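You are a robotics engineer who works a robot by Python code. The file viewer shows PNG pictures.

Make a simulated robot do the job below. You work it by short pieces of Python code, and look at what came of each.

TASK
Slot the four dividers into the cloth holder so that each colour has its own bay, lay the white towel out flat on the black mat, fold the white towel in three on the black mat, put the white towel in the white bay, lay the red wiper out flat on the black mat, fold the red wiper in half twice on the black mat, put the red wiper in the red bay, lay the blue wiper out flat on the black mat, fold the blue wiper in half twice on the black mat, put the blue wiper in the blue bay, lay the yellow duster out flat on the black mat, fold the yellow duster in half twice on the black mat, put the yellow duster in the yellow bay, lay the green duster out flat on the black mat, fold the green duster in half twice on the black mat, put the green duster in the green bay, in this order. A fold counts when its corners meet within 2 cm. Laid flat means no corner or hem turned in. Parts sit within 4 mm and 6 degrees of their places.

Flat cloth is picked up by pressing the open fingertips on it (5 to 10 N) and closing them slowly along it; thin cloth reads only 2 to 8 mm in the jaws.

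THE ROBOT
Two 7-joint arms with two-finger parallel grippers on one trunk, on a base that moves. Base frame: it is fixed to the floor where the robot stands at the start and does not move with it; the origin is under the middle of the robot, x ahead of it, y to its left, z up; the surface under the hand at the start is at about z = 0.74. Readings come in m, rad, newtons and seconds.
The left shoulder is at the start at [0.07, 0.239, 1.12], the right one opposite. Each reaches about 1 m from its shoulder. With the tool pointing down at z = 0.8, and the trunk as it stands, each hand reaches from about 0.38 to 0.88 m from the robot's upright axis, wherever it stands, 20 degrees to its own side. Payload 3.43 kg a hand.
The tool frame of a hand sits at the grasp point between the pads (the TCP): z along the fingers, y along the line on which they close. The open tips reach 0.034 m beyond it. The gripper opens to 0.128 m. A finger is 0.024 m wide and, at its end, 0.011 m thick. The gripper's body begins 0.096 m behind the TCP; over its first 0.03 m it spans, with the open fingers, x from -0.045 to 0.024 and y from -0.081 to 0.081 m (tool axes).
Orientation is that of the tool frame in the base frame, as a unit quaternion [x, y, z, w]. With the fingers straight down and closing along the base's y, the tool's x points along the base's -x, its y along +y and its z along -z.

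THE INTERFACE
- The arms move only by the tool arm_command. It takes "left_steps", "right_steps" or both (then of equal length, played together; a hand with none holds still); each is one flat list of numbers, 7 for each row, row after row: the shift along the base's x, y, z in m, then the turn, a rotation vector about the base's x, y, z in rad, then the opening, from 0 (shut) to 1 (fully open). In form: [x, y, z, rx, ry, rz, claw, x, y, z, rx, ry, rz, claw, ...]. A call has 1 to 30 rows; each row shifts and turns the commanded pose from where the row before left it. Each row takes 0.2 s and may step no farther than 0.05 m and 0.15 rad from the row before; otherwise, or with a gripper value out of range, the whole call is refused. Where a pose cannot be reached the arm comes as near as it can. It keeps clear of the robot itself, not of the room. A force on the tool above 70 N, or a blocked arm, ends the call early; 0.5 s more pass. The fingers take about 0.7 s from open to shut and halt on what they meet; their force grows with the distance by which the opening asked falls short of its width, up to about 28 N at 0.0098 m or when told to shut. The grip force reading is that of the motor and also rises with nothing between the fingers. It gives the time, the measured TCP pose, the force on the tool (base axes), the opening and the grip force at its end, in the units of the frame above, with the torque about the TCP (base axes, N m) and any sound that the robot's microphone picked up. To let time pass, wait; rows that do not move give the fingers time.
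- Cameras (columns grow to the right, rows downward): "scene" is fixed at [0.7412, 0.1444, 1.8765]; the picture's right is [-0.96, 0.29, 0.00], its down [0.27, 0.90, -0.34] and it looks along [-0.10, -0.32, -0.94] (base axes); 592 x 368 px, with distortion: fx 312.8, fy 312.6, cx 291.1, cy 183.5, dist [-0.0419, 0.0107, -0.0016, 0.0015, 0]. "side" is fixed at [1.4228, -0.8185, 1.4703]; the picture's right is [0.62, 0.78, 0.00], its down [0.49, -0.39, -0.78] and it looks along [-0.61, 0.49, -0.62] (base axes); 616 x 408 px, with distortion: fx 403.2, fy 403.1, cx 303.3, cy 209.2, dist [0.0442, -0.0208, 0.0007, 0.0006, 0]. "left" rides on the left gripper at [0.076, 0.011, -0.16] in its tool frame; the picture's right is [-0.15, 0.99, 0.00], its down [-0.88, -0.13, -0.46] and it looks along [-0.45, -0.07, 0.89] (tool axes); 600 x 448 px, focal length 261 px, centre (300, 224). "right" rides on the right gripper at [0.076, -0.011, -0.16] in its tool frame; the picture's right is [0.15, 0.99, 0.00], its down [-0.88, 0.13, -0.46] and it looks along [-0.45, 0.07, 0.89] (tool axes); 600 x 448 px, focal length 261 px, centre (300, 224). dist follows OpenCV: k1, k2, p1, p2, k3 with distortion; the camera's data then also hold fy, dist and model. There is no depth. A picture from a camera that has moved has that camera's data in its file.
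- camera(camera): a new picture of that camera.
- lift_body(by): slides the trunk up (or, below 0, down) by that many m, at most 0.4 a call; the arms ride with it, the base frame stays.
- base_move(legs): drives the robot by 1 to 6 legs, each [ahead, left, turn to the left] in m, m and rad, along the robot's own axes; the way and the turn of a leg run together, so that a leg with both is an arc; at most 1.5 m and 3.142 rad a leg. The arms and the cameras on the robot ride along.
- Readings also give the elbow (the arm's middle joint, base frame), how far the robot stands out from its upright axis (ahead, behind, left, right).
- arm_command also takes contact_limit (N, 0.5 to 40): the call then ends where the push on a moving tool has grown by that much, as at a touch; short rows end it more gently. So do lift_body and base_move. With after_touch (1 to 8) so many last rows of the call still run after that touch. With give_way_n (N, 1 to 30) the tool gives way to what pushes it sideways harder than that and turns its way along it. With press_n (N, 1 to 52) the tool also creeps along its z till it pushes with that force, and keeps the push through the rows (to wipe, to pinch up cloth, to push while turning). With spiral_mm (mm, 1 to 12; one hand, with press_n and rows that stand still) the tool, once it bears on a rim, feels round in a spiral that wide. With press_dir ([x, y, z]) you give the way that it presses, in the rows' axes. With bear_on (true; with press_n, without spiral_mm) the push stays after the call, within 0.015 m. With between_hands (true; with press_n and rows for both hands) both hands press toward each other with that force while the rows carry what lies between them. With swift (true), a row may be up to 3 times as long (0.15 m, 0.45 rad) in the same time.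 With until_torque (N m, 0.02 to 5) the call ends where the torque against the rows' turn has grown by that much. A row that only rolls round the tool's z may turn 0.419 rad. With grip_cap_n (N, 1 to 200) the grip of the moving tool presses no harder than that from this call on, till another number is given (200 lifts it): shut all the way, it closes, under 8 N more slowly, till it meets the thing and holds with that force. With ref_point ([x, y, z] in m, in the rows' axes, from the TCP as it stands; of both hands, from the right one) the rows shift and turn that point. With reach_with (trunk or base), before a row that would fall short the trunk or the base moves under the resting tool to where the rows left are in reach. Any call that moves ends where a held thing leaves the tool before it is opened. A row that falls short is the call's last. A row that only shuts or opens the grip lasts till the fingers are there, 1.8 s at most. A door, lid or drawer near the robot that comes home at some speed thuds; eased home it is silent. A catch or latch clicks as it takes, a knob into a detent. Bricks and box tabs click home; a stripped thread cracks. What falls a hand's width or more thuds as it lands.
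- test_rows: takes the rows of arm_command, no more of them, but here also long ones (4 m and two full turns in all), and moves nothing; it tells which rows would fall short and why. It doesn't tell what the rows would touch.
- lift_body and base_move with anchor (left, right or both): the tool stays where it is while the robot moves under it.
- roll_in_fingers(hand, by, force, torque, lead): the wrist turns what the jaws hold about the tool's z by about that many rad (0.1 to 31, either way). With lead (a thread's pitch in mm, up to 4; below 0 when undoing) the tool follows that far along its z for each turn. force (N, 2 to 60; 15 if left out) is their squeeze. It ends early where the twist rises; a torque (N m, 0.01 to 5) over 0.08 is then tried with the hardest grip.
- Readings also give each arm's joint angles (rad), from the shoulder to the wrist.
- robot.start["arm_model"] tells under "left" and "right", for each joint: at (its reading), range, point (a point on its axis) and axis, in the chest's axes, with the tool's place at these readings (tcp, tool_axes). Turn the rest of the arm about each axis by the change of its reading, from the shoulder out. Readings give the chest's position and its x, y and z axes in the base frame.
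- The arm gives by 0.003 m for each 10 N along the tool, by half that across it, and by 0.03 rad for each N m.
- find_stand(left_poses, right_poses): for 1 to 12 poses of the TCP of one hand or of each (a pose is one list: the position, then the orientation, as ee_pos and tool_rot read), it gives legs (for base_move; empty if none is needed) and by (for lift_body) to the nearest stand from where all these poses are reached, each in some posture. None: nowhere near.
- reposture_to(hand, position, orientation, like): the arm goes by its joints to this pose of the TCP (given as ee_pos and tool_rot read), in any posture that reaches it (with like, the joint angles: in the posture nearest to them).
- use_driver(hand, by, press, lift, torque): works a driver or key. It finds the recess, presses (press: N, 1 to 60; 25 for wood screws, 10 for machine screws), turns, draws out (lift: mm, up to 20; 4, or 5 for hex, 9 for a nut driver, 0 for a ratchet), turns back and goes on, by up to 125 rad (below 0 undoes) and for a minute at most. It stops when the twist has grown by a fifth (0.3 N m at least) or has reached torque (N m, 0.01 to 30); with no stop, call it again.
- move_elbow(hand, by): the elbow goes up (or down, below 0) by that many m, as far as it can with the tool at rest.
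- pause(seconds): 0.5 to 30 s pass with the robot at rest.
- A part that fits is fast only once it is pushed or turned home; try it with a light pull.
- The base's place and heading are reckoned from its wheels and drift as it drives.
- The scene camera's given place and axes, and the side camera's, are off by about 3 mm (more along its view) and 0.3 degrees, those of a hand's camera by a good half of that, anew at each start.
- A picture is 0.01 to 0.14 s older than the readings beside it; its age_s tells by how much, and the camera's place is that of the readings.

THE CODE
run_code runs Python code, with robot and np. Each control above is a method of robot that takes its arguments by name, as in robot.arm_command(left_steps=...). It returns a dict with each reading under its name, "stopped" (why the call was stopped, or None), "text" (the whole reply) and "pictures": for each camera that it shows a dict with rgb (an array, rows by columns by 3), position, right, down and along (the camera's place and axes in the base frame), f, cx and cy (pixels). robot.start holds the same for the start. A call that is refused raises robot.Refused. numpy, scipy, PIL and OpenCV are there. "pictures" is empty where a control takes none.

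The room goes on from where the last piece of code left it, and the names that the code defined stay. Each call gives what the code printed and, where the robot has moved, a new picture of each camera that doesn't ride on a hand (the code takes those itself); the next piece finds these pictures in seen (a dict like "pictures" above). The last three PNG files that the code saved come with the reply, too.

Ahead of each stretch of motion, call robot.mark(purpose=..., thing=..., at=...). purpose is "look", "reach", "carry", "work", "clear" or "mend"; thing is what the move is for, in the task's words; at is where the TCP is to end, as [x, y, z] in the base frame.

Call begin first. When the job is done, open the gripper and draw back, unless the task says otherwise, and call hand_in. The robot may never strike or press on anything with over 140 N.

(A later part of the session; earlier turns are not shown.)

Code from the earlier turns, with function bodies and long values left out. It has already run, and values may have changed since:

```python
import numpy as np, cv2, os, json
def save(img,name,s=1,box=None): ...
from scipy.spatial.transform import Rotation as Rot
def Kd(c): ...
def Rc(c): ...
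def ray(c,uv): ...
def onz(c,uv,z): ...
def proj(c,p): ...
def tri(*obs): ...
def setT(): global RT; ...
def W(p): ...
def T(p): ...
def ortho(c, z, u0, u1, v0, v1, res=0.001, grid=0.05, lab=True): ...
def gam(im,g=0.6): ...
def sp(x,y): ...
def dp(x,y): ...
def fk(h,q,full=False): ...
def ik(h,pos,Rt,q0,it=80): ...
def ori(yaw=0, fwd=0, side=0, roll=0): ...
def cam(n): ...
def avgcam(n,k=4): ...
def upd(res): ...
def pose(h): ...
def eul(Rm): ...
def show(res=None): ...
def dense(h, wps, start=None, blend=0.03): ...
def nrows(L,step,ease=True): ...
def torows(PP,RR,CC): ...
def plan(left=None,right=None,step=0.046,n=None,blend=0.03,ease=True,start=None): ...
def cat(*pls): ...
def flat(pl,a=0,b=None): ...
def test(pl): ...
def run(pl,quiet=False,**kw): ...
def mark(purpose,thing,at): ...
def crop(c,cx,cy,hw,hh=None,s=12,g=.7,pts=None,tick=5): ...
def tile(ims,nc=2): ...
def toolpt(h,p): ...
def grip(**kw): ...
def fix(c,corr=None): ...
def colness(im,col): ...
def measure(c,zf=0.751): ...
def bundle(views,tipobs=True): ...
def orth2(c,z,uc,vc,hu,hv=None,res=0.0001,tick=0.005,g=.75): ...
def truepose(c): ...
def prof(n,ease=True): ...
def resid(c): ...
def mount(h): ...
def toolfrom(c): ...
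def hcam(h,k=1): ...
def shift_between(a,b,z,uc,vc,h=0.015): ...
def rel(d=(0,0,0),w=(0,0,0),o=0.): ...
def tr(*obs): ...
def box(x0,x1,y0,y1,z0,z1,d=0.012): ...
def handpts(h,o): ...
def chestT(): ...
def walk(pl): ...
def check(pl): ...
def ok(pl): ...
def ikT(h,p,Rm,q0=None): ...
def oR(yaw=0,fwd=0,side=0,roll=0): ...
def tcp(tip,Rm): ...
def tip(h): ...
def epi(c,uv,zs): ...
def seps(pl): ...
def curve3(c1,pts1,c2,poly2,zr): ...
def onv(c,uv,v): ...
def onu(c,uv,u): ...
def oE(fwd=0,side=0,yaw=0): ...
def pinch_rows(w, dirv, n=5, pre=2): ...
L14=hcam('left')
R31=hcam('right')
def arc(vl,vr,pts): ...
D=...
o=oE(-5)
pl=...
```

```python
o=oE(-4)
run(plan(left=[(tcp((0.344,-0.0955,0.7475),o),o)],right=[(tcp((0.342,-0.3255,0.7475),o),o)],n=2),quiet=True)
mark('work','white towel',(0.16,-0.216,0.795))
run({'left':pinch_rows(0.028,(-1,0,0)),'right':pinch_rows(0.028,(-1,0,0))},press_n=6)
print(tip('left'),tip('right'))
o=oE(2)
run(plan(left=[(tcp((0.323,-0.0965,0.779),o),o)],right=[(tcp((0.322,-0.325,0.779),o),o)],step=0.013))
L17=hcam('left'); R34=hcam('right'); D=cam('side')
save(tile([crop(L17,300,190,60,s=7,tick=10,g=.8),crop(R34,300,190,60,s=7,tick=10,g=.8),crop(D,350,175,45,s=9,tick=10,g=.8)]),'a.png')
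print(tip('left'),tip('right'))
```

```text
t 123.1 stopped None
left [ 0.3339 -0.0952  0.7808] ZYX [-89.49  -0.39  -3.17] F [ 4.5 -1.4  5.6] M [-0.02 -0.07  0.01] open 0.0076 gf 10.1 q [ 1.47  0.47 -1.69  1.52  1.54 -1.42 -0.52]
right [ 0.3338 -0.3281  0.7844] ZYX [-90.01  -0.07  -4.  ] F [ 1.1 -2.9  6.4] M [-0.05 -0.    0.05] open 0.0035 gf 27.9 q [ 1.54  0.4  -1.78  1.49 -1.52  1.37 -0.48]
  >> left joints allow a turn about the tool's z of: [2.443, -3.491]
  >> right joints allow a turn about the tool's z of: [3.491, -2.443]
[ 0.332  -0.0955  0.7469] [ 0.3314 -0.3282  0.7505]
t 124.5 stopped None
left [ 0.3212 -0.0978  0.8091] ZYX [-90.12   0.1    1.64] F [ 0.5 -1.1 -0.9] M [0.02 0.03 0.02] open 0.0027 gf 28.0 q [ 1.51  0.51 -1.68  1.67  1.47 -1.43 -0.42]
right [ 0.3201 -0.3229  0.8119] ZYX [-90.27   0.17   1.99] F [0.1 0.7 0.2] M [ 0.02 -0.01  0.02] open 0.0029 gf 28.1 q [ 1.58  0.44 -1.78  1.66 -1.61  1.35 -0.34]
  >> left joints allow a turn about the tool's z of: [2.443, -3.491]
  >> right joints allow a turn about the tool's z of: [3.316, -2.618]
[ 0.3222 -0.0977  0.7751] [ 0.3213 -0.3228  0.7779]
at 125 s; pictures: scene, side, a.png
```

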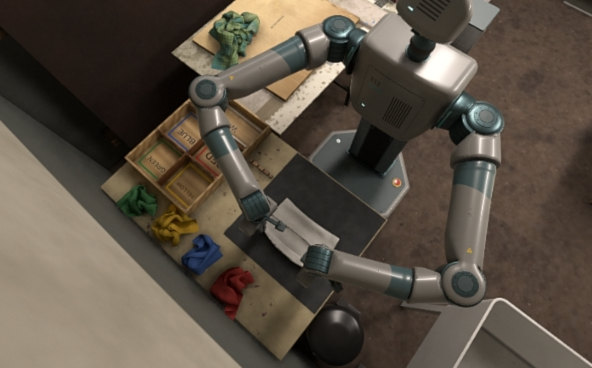

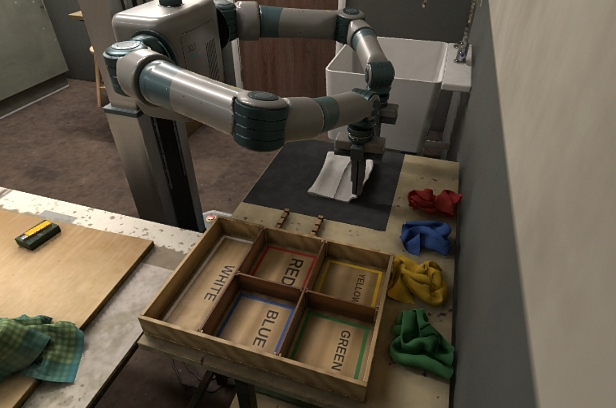

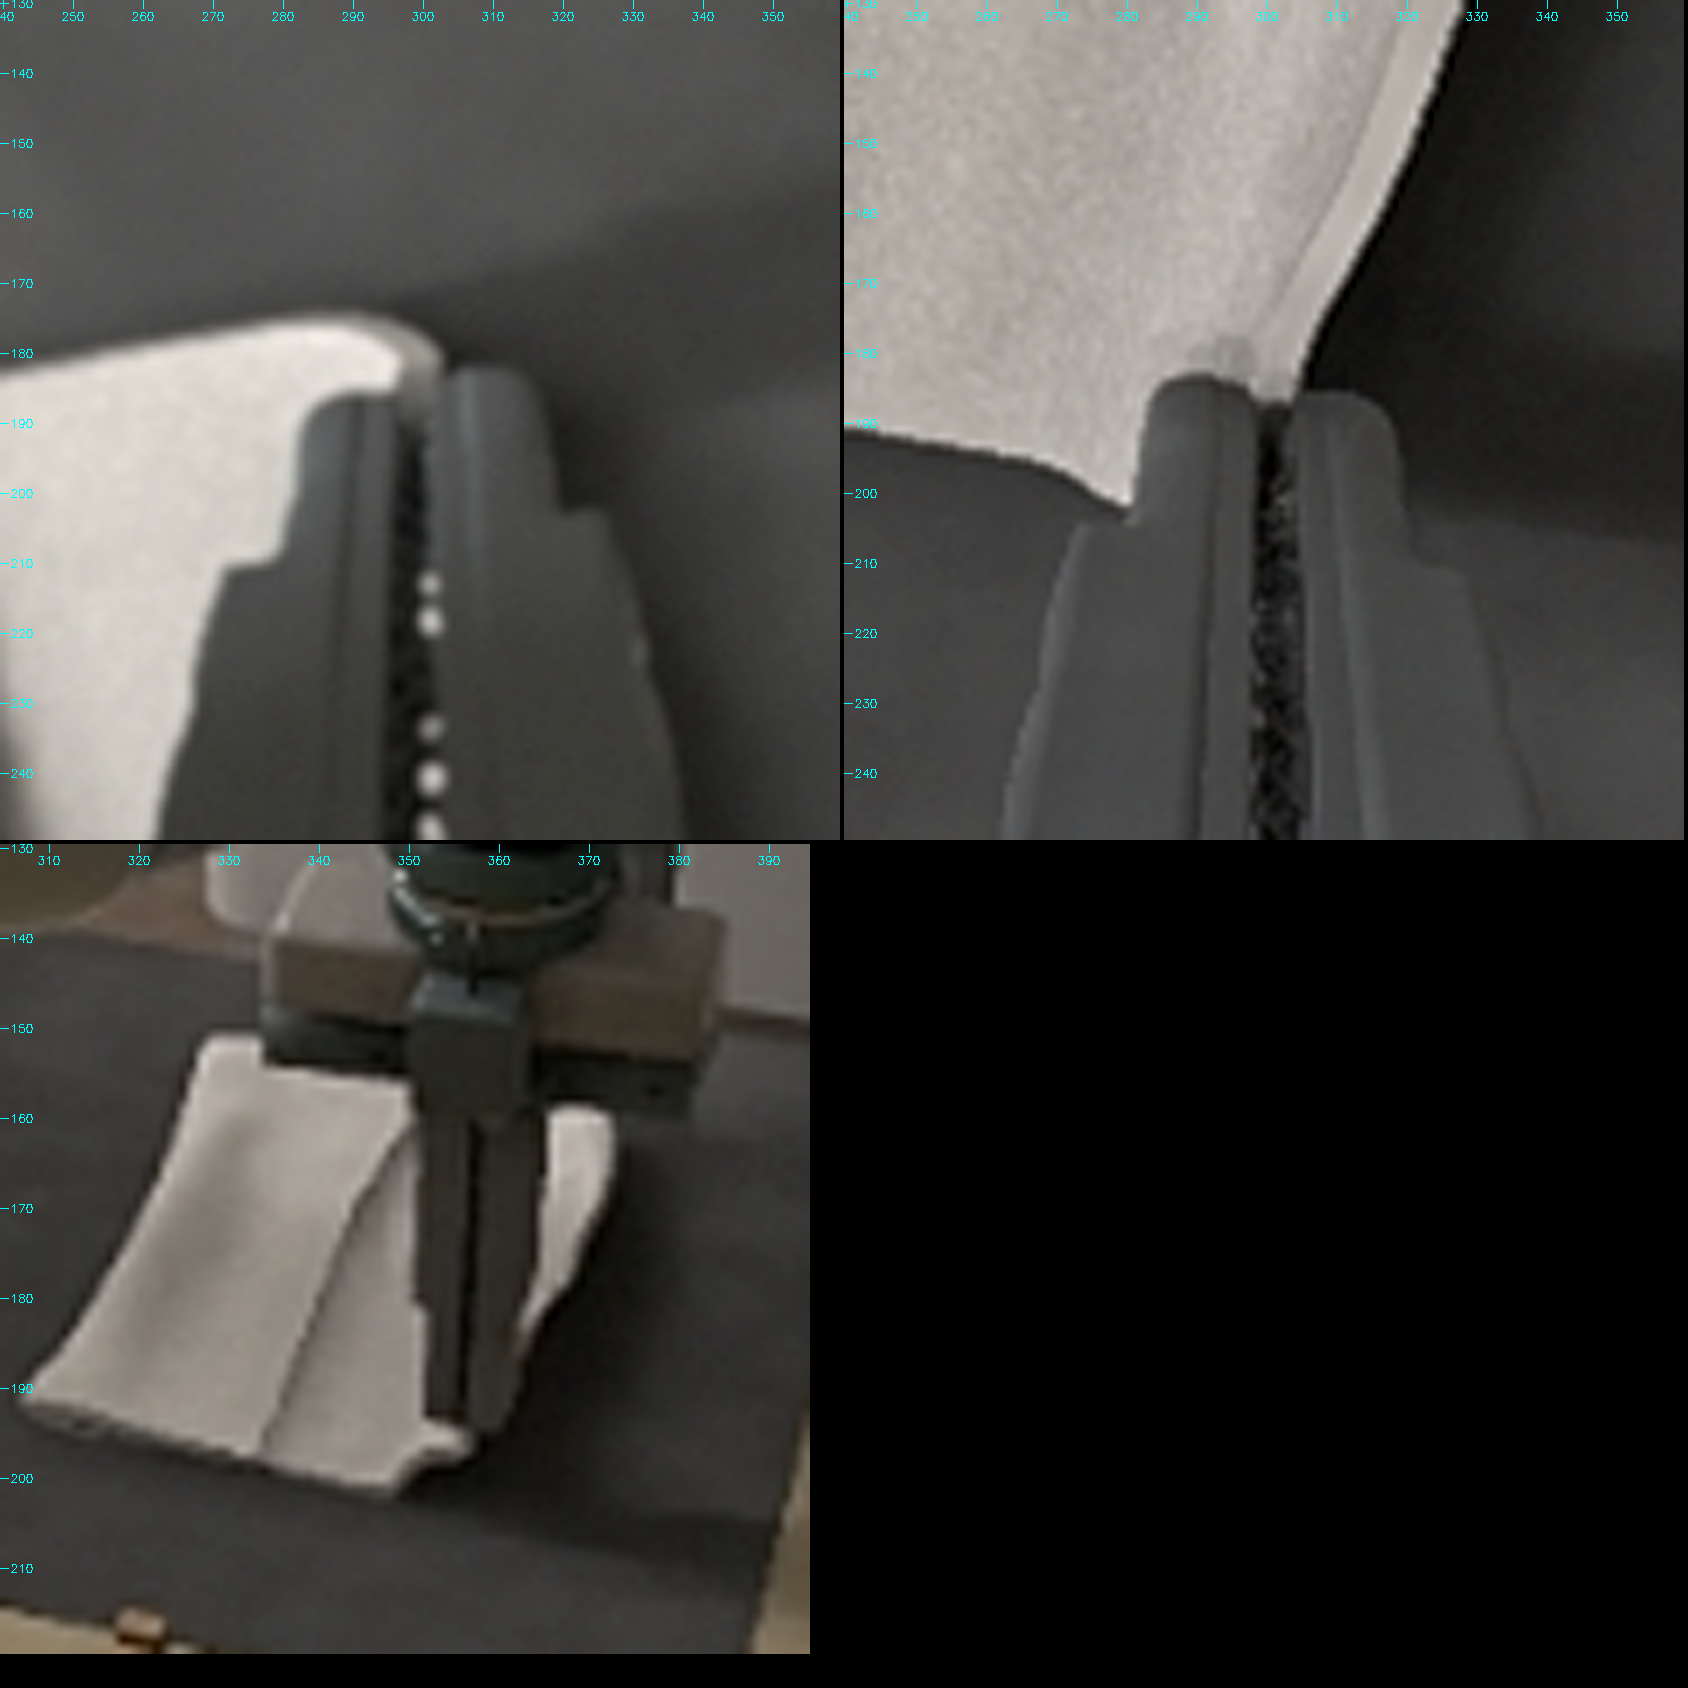

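```python
pl=plan(**arc(-0.0975,-0.327,[(0.285,0.805,12),(0.24,0.808,24),(0.20,0.787,33),(0.184,0.771,36)]),step=0.024,blend=0.02)
print(seps(pl))
if ok(pl):
    run(pl)
    print(tip('left'),tip('right'))
    L18=hcam('left'); R35=hcam('right'); D=cam('side'); S=cam('scene')
    save(tile([L18['rgb'],R35['rgb'],crop(D,330,175,55,40,s=5,tick=10,g=.8),orth2(S,0.755,0.24,-0.21,0.13,0.17,res=0.0006,tick=0.05,g=.9)]),'a.png',1.4)
```

```text
[0.225 0.226 0.227 0.229 0.229 0.23  0.23  0.23  0.23  0.23  0.23  0.229]
hands apart (0.07, 0) max u {'left': 0.402, 'right': 0.4} body z {'left': 0.827, 'right': 0.827} finger z {'left': 0.762, 'right': 0.762}
rows 11 | every row is in reach
t 128.1 stopped None
left [ 0.1642 -0.0952  0.7973] ZYX [-89.99   0.3   35.68] F [-0.4 -0.4 -0.2] M [-0.02  0.05 -0.05] open 0.0027 gf 27.8 q [ 1.39  0.59 -1.88  2.51  0.57 -1.7   0.38]
right [ 0.1625 -0.3266  0.7978] ZYX [-89.67  -0.22  35.92] F [-1.   0.1 -0.2] M [-0.01  0.06  0.  ] open 0.0028 gf 28.2 q [ 1.5   0.44 -2.    2.47 -2.52  1.68  0.56]
  >> left joints allow a turn about the tool's z of: [4.014, -3.142]
  >> right joints allow a turn about the tool's z of: [2.967, -4.189]
[ 0.184  -0.0951  0.7697] [ 0.1824 -0.3266  0.7703]
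at 128 s; pictures: scene, side, a.png
```

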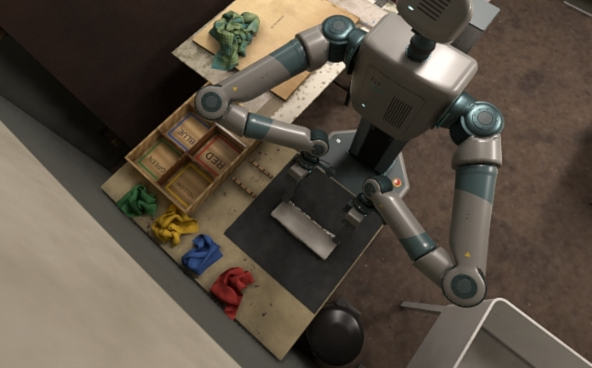

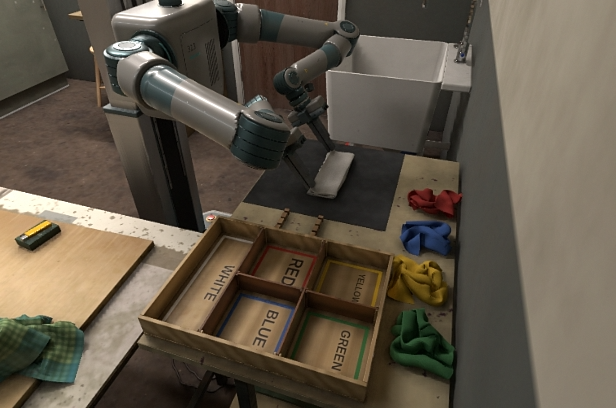

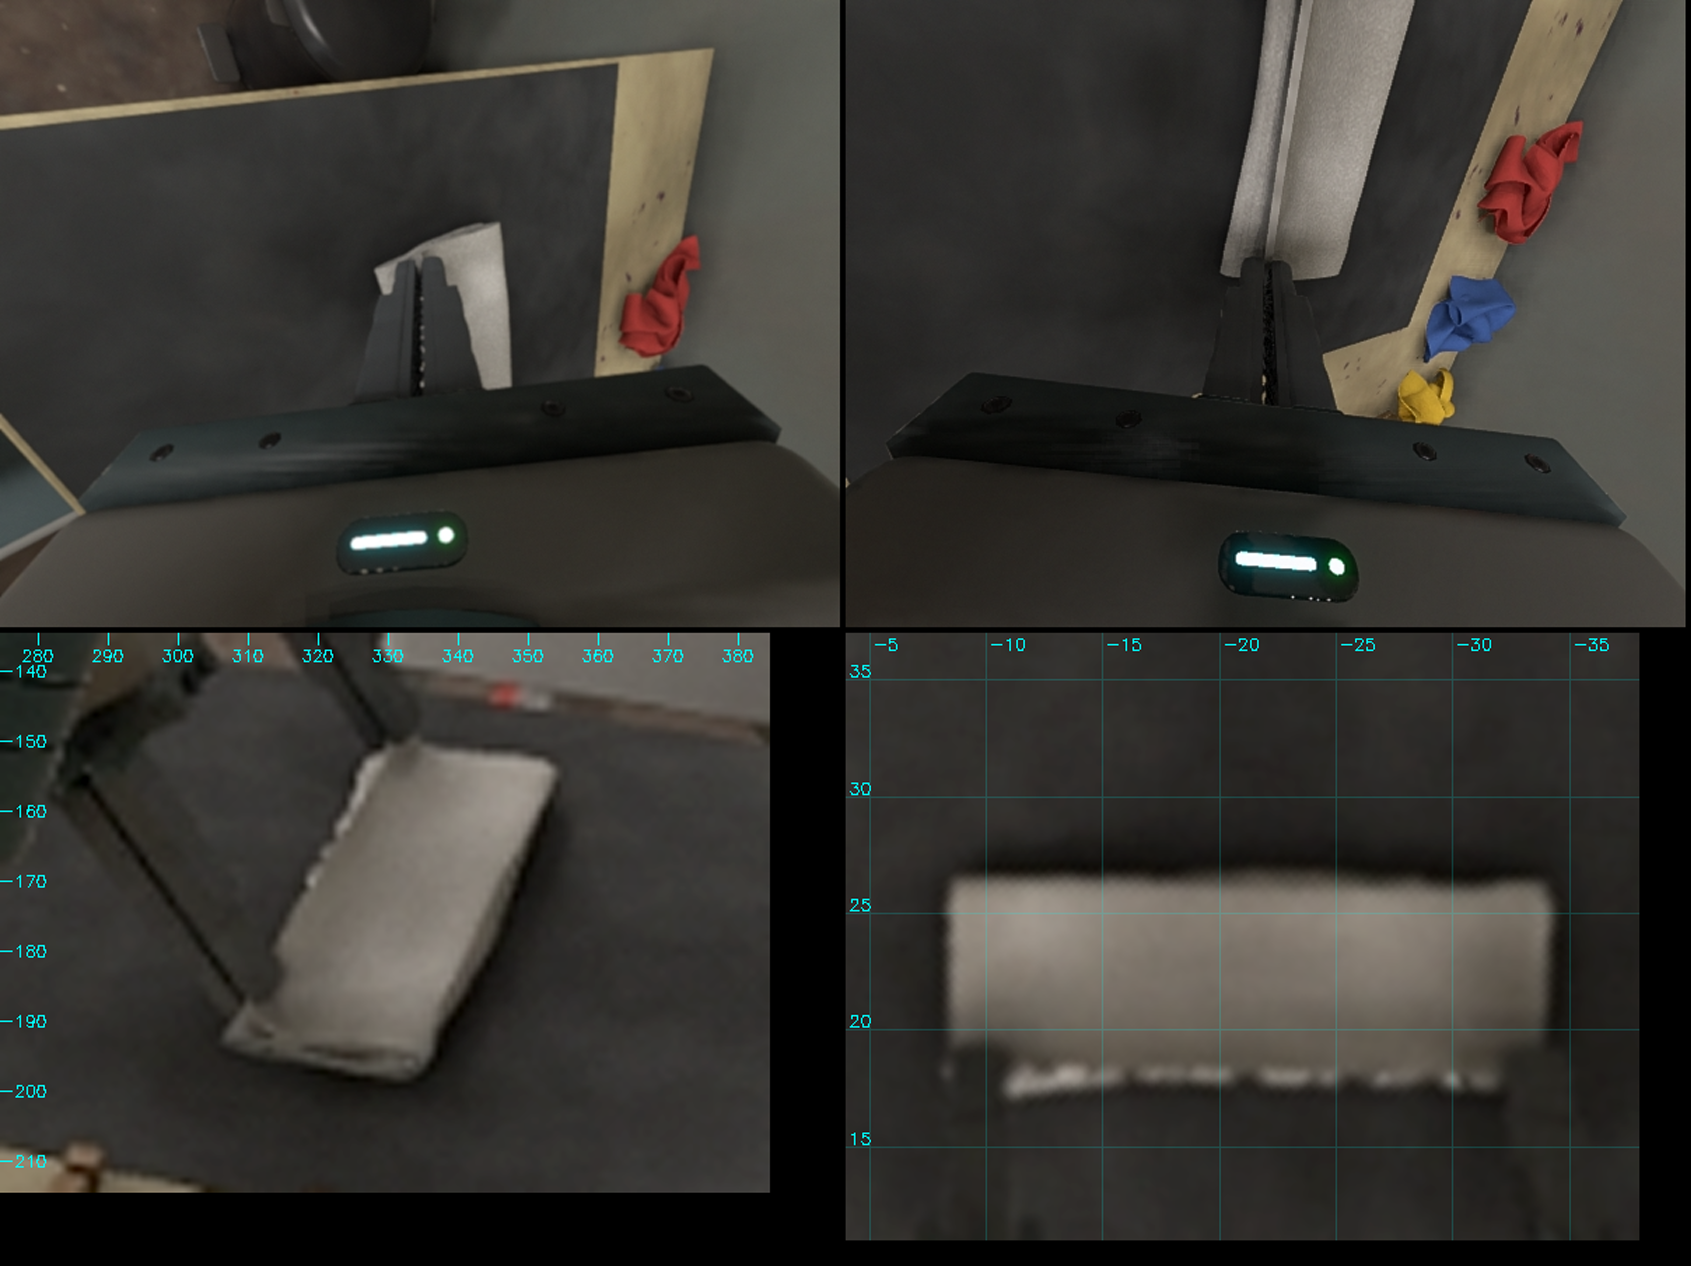

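```python
def ikB(h,p,Rm,turn,q0):
    c,Rc_=chestT(); Rz=Rot.from_euler('z',turn,degrees=True).as_matrix()@Rc_
    q,e=ik(h,(np.array(p)-c)@Rz,Rz.T@Rm,q0,200); return np.round(q,2),round(float(e),4),np.round(c+Rz@fk(h,q,True)[2][3],3)
for turn in (0,-10,-15,-20):
    for o,q0 in ((oR(0,0,-12),[1.4,0,-1.5,1.3,1.5,-1.5,-1]),):
        print(turn,'L',ikB('left',tcp((0.071,-0.636,0.76),o),o,turn,q0))
    o=oR(0,0,12); print(turn,'R',ikB('right',tcp((0.071,-0.83,0.76),o),o,turn,[1.3,1.5,-1.5,2,-1.7,1.4,0.6]))
o=oR(0,0,-12)
for o in (oR(0,0,-12),oR(0,0,-20)):
    p=W(tcp((0.071,-0.636,0.76),o)); p2=W(tcp((0.071,-0.83,0.76),oR(0,0,12)))
    print(robot.find_stand(left_poses=[[*map(float,p),*map(float,Rot.from_matrix(RT@o).as_quat())]],right_poses=[[*map(float,p2),*map(float,Rot.from_matrix(RT@oR(0,0,12)).as_quat())]])['text'])
```

```text
0 L (array([ 1.32, -0.38, -1.64,  1.31,  1.32, -1.38, -1.21]), 0.1215, array([ 0.13 , -0.178,  1.022]))
0 R (array([ 1.24,  1.68, -1.55,  1.81, -1.39,  1.24,  0.08]), 0.0, array([-0.251, -0.9  ,  1.127]))
-10 L (array([ 1.36, -0.36, -1.62,  1.34,  1.31, -1.35, -1.26]), 0.0, array([ 0.141, -0.249,  1.038]))
-10 R (array([ 1.28,  1.42, -1.5 ,  1.74, -1.44,  1.33,  0.12]), 0.0, array([-0.259, -0.907,  1.096]))
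-15 L (array([ 1.37, -0.27, -1.62,  1.42,  1.3 , -1.35, -1.19]), 0.0, array([ 0.163, -0.255,  1.038]))
-15 R (array([ 1.3 ,  1.28, -1.49,  1.69, -1.46,  1.37,  0.12]), 0.0, array([-0.261, -0.906,  1.084]))
-20 L (array([ 1.37, -0.17, -1.61,  1.5 ,  1.28, -1.36, -1.12]), 0.0, array([ 0.185, -0.262,  1.037]))
-20 R (array([ 1.32,  1.15, -1.48,  1.63, -1.47,  1.41,  0.11]), 0.0001, array([-0.263, -0.902,  1.073]))
legs: [[0.0, 0.0, -0.524]]
by: 0.0
legs: [[0.0, 0.0, -0.524]]
by: 0.0
at 128 s; pictures: scene, side
```

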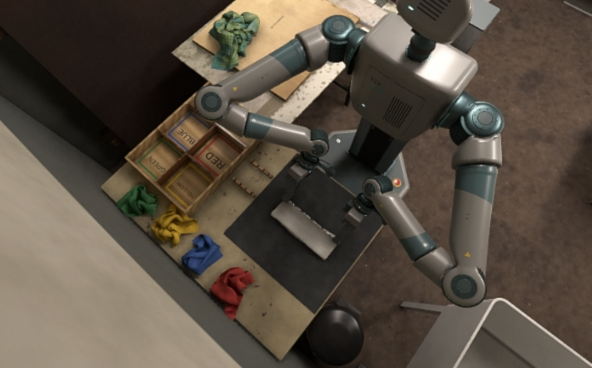

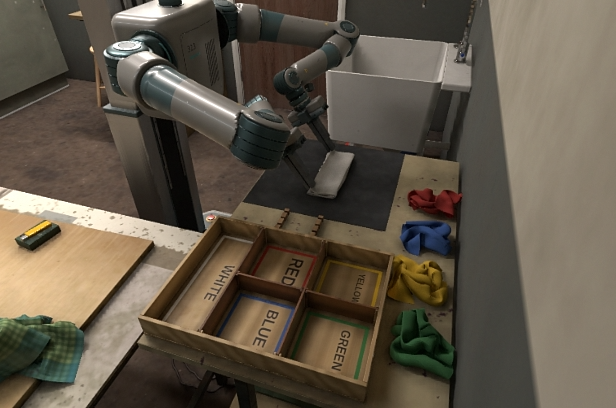

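```python
run({'left':[rel((-0.004,0,0),o=0)],'right':[rel((-0.003,0,0),o=0)]},quiet=True)
mark('clear','white towel',(0.16,-0.21,0.82))
run({h:[rel((-0.0015,0,0.002),o=0.013)] for h in ('left','right')},quiet=True)
mark('reach','white towel',(0.217,-0.21,0.80))
oL=oR(0,0,-10); oRr=oR(0,0,10)
pl=plan(left=[(tcp((0.163,-0.095,0.795),oE(34)),oE(34),0.013),(tcp((0.21,-0.098,0.805),oL),oL,0.044),(tcp((0.217,-0.101,0.785),oL),)],
        right=[(tcp((0.163,-0.327,0.795),oE(34)),oE(34),0.013),(tcp((0.21,-0.325,0.805),oRr),oRr,0.044),(tcp((0.217,-0.322,0.785),oRr),)],step=0.046,blend=0.015)
if ok(pl):
    run(pl)
    print(tip('left'),tip('right'))
    L19=hcam('left'); R36=hcam('right'); S=cam('scene'); D=cam('side')
    save(tile([orth2(L19,0.757,0.22,-0.12,0.07,0.07,res=0.0002,tick=0.01,g=.9),orth2(R36,0.757,0.22,-0.31,0.07,0.07,res=0.0002,tick=0.01,g=.9),orth2(S,0.757,0.22,-0.21,0.1,0.16,res=0.00045,tick=0.05,g=.9),crop(D,330,175,35,s=10,tick=10,g=.8)],2),'a.png')
    save(tile([L19['rgb'],R36['rgb']]),'b.png',1.5)
```

```text
hands apart (0.066, 6) max u {'left': 0.317, 'right': 0.317} body z {'left': 0.828, 'right': 0.829} finger z {'left': 0.758, 'right': 0.76}
rows 16 | left hand would fall short: row 1, 2 (row 1: joint 4 at its end (1 is at the shoulder); short by 0.02 m and 0.017 rad; another posture of the arm reaches the last pose; with reach_with the robot looks for a place from which the rows are in reach)
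at 130 s; pictures: scene, side
```

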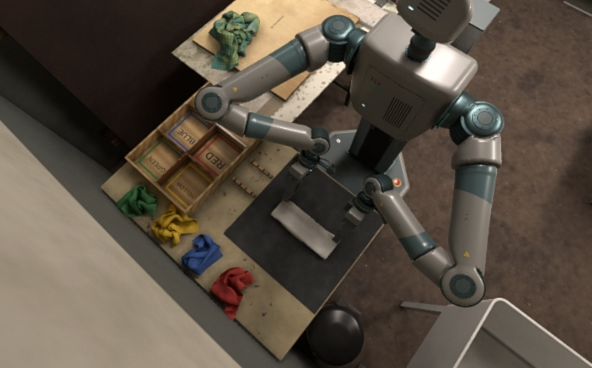

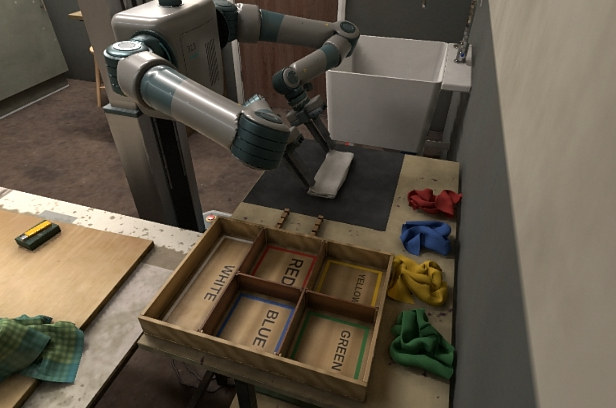

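```python
show()
pl=plan(left=[(tcp((0.168,-0.095,0.79),oE(26)),oE(26),0.013),(tcp((0.21,-0.098,0.805),oL),oL,0.044),(tcp((0.217,-0.101,0.785),oL),)],
        right=[(tcp((0.168,-0.327,0.79),oE(26)),oE(26),0.013),(tcp((0.21,-0.325,0.805),oRr),oRr,0.044),(tcp((0.217,-0.322,0.785),oRr),)],step=0.046,blend=0.015)
if ok(pl):
    run(pl)
    print(tip('left'),tip('right'))
    L19=hcam('left'); R36=hcam('right'); S=cam('scene'); D=cam('side')
    save(tile([orth2(L19,0.757,0.22,-0.12,0.07,0.07,res=0.0002,tick=0.01,g=.9),orth2(R36,0.757,0.22,-0.31,0.07,0.07,res=0.0002,tick=0.01,g=.9),orth2(S,0.757,0.22,-0.21,0.1,0.16,res=0.00045,tick=0.05,g=.9),crop(D,330,175,35,s=10,tick=10,g=.8)],2),'a.png')
    save(tile([L19['rgb'],R36['rgb']]),'b.png',1.5)
```

```text
t 129.6 stopped None
left [ 0.1612 -0.0969  0.7985] ZYX [-89.99   0.3   35.43] F [ 0.  -0.4  0.9] M [0.01 0.   0.01] open 0.0133 gf 0.1 q [ 1.39  0.58 -1.88  2.52  0.57 -1.71  0.39]
right [ 0.1604 -0.3284  0.8004] ZYX [-89.74   0.08  36.17] F [ 0.2 -0.6 -0.2] M [0.03 0.01 0.  ] open 0.0126 gf 0.1 q [ 1.49  0.44 -2.    2.49 -2.52  1.7   0.57]
  >> left joints allow a turn about the tool's z of: [0.0, 0.0]
  >> right joints allow a turn about the tool's z of: [2.967, -4.189]
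hands apart (0.066, 7) max u {'left': 0.317, 'right': 0.317} body z {'left': 0.828, 'right': 0.829} finger z {'left': 0.758, 'right': 0.76}
rows 16 | every row is in reach
t 133.6 stopped None
left [ 0.2142 -0.0946  0.819 ] ZYX [-179.83   -0.25   10.35] F [ 0.6 -0.2  0.6] M [-0.01  0.01  0.  ] open 0.0434 gf 0.1 q [ 1.69  0.68 -1.92  2.04  1.57 -1.11 -1.81]
right [ 0.2146 -0.3262  0.8169] ZYX [-179.77   -0.35   -9.93] F [-0.  -0.6  0.1] M [ 0.03 -0.01 -0.01] open 0.0438 gf 0.1 q [ 1.39  0.63 -1.52  2.02 -1.7   1.41  1.4 ]
  >> left joints allow a turn about the tool's z of: [1.047, -4.712]
  >> right joints allow a turn about the tool's z of: [1.571, -4.363]
[ 0.2141 -0.1007  0.7856] [ 0.2143 -0.3203  0.7834]
at 134 s; pictures: scene, side, a.png, b.png
```

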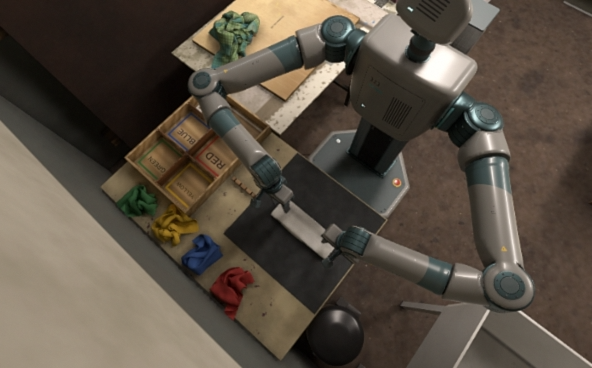

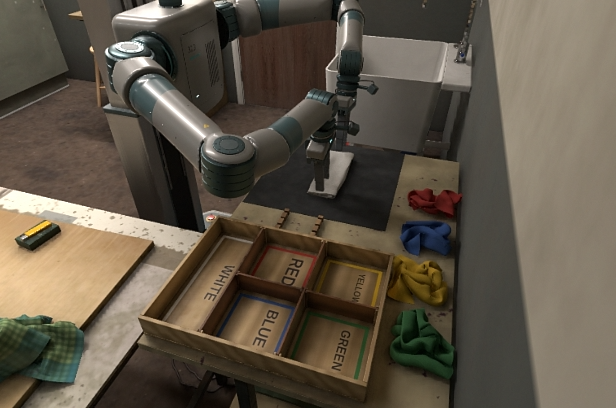

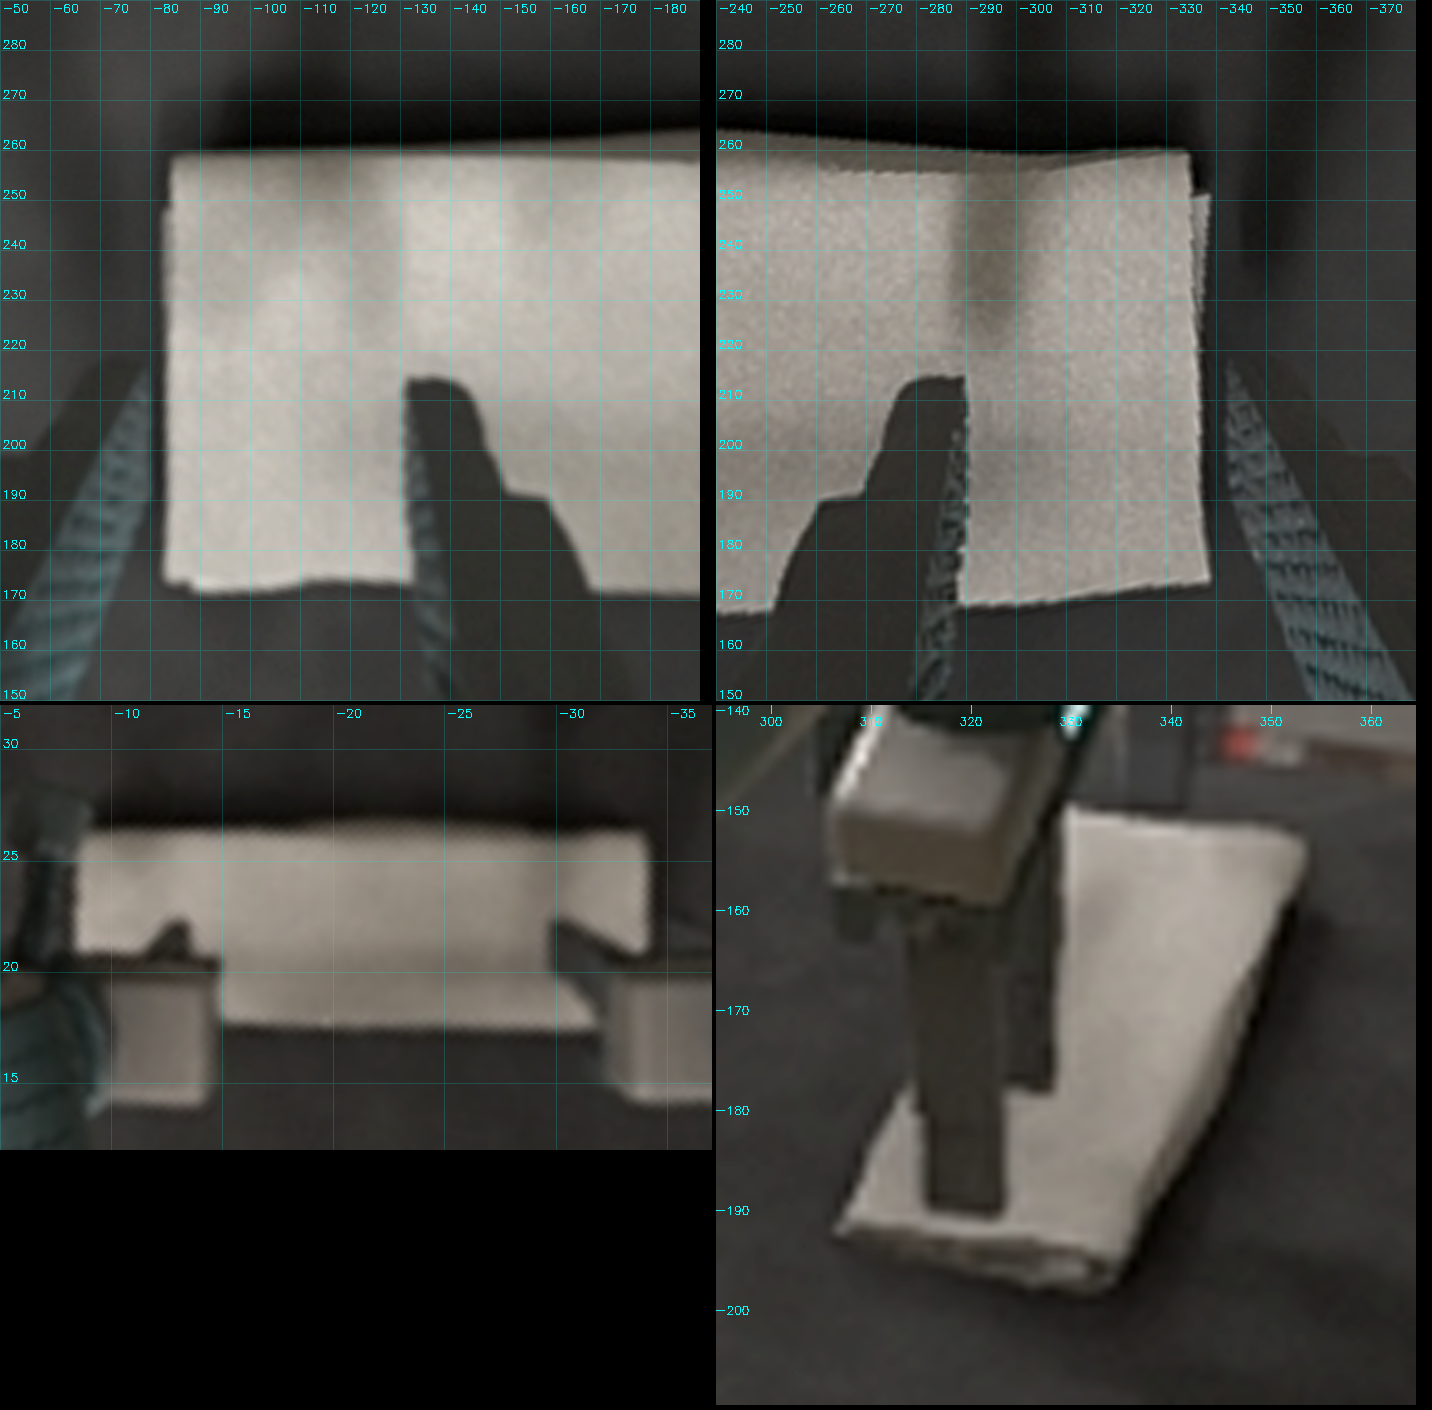

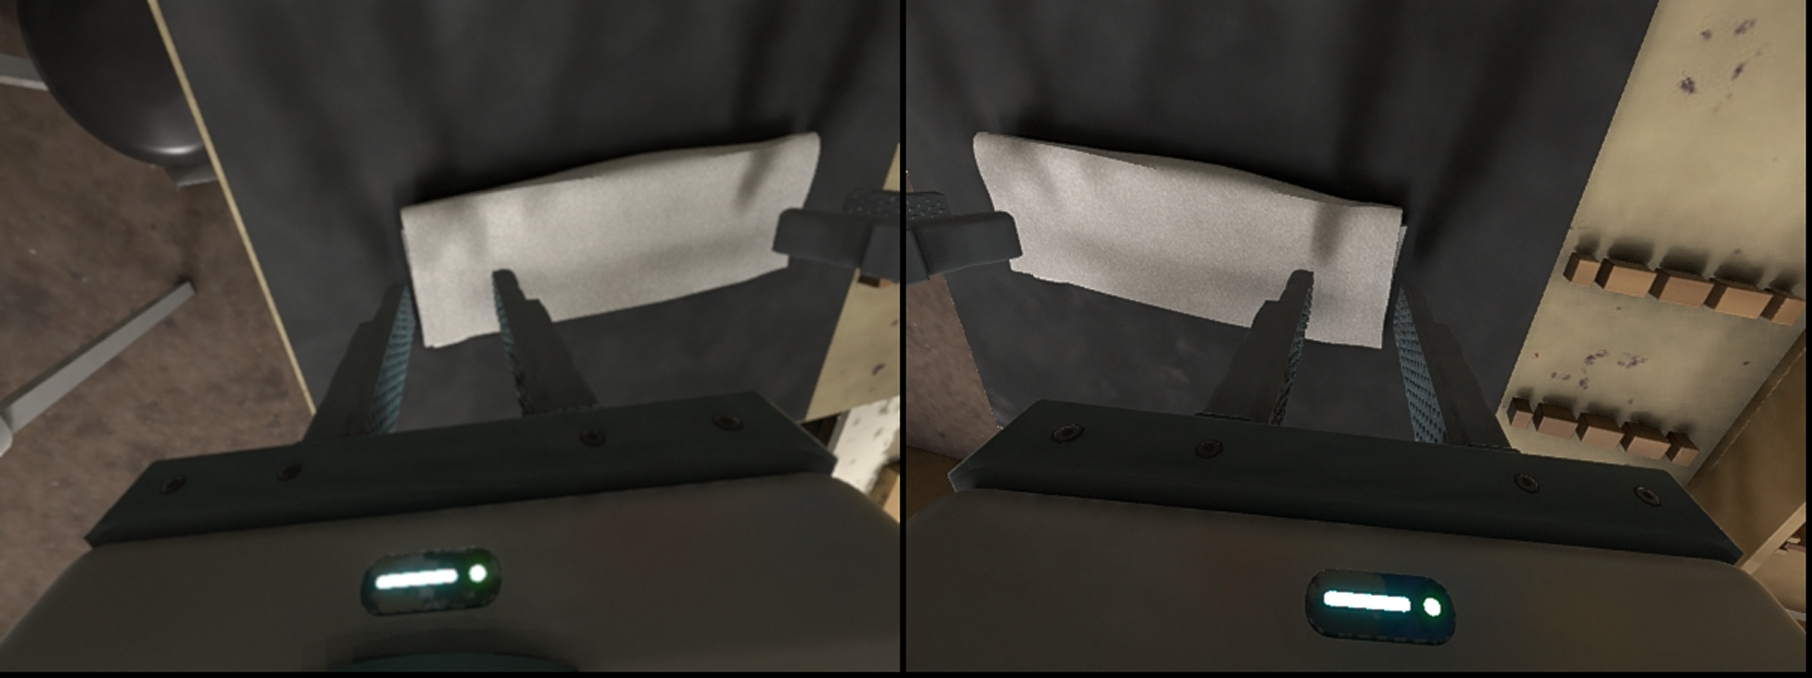

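```python
upd(robot.pause(seconds=0.6))
run(plan(left=[(tcp((0.216,-0.1015,0.7535),oL),oL)],right=[(tcp((0.216,-0.320,0.7535),oRr),oRr)],n=3),quiet=True)
run({'left':pinch_rows(0.044,(0,-1,0),n=7,pre=3),'right':pinch_rows(0.044,(0,1,0),n=7,pre=3)},press_n=8)
print(tip('left'),tip('right'))
L20=hcam('left'); R37=hcam('right'); D=cam('side')
save(tile([crop(L20,300,190,70,s=6,tick=10,g=.8),crop(R37,300,190,70,s=6,tick=10,g=.8),crop(D,330,175,35,s=10,tick=10,g=.8)]),'a.png')
```

```text
t 138.3 stopped None
left [ 0.2153 -0.1168  0.7865] ZYX [179.98   0.08   9.73] F [-1.7  2.9  6.8] M [ 0.07  0.09 -0.01] open 0.008 gf 27.5 q [ 1.63  0.61 -1.93  2.01  1.5  -1.09 -1.76]
right [ 0.2167 -0.3048  0.7841] ZYX [179.71   0.18  -9.88] F [-0.1 -6.1  7.1] M [-0.08  0.01 -0.02] open 0.0095 gf 27.1 q [ 1.35  0.58 -1.56  1.98 -1.77  1.38  1.42]
  >> left joints allow a turn about the tool's z of: [1.222, -4.712]
  >> right joints allow a turn about the tool's z of: [1.571, -4.363]
[ 0.2153 -0.1225  0.753 ] [ 0.2168 -0.299   0.7506]
at 138 s; pictures: scene, side, a.png
```

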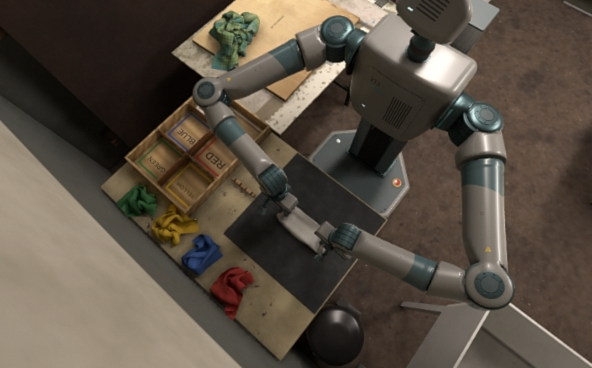

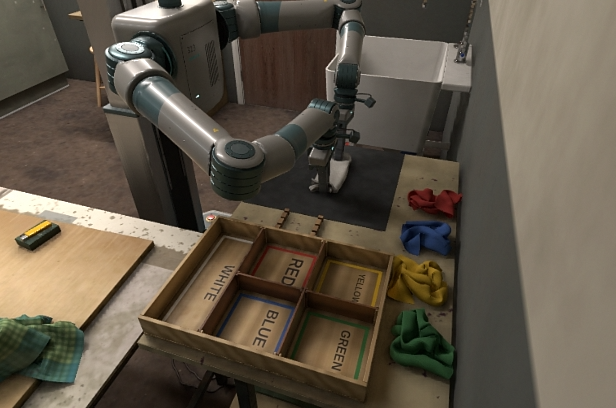

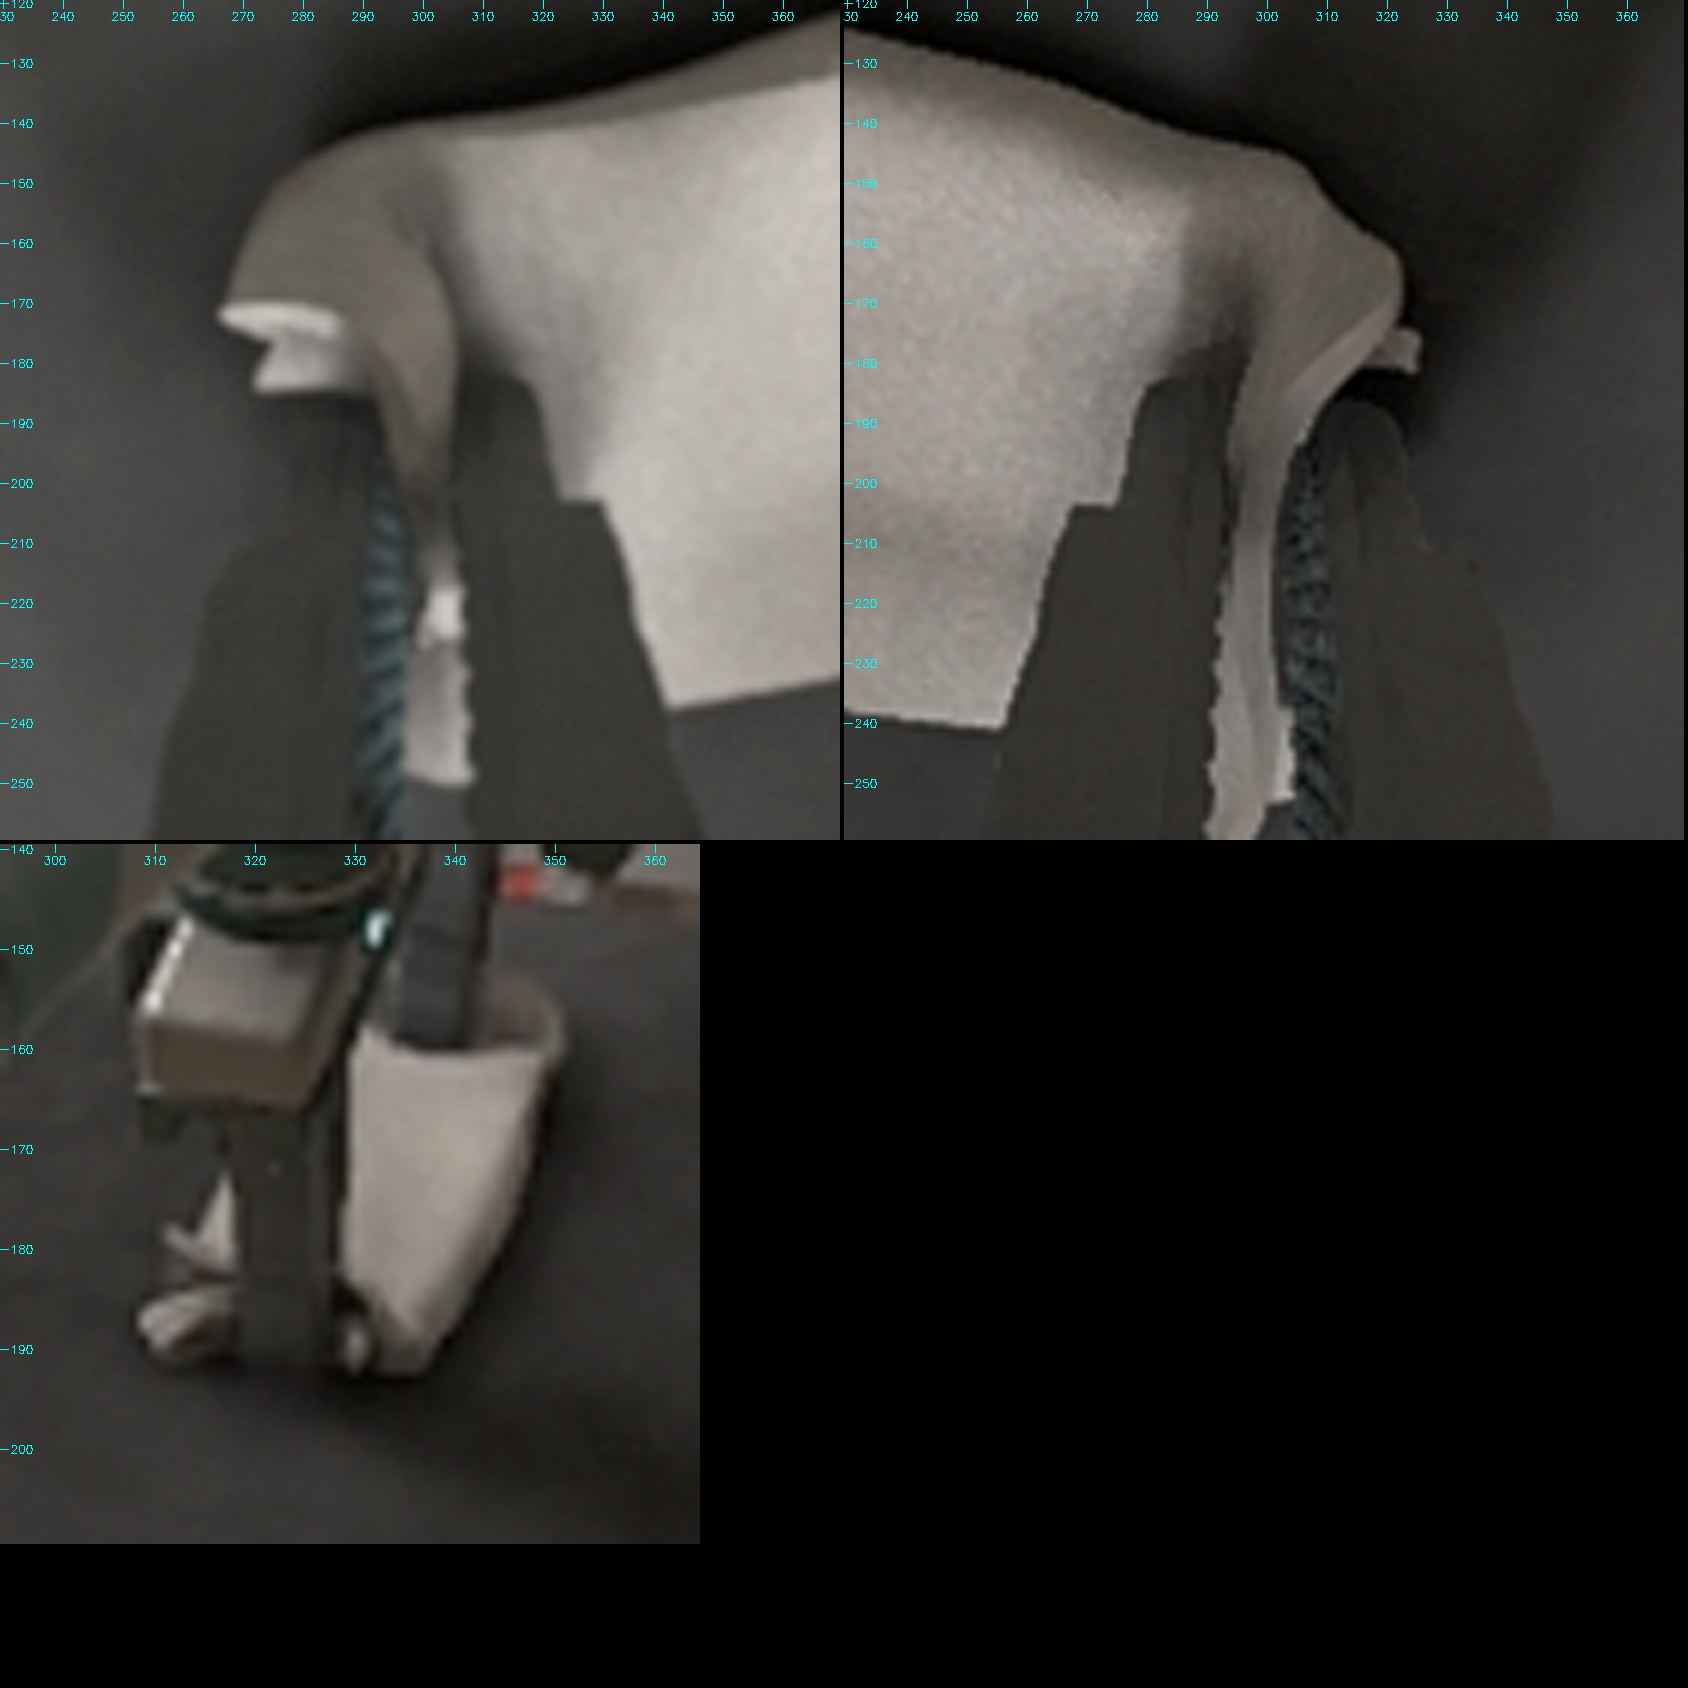

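```python
mark('carry','white towel',(0.071,-0.734,0.79))
pl=plan(left=[(tcp((0.215,-0.122,0.80),oL),oL),(tcp((0.20,-0.145,0.865),oL),oL)],right=[(tcp((0.216,-0.30,0.80),oRr),oRr),(tcp((0.20,-0.323,0.865),oRr),oRr)],step=0.025)
run(pl)
L21=hcam('left'); R38=hcam('right'); D=cam('side')
save(tile([crop(L21,370,170,140,100,s=3,tick=20,g=.8),crop(R38,230,170,140,100,s=3,tick=20,g=.8),crop(D,320,150,45,s=9,tick=10,g=.8)]),'a.png')
```

```text
t 140.1 stopped None
left [ 0.2001 -0.1378  0.8955] ZYX [-179.93   -0.24   10.35] F [ 1.3 -0.6 -0.5] M [ 0.03  0.01 -0.01] open 0.0077 gf 26.3 q [ 1.79  0.6  -1.82  2.08  1.7  -1.2  -1.71]
right [ 0.2006 -0.3304  0.8954] ZYX [-179.81    0.04  -10.05] F [ 0.2  1.  -0.8] M [-0.01 -0.   -0.01] open 0.0087 gf 24.6 q [ 1.51  0.65 -1.46  2.1  -1.56  1.49  1.45]
  >> left joints allow a turn about the tool's z of: [1.222, -5.061]
  >> right joints allow a turn about the tool's z of: [1.571, -4.363]
at 140 s; pictures: scene, side, a.png
```

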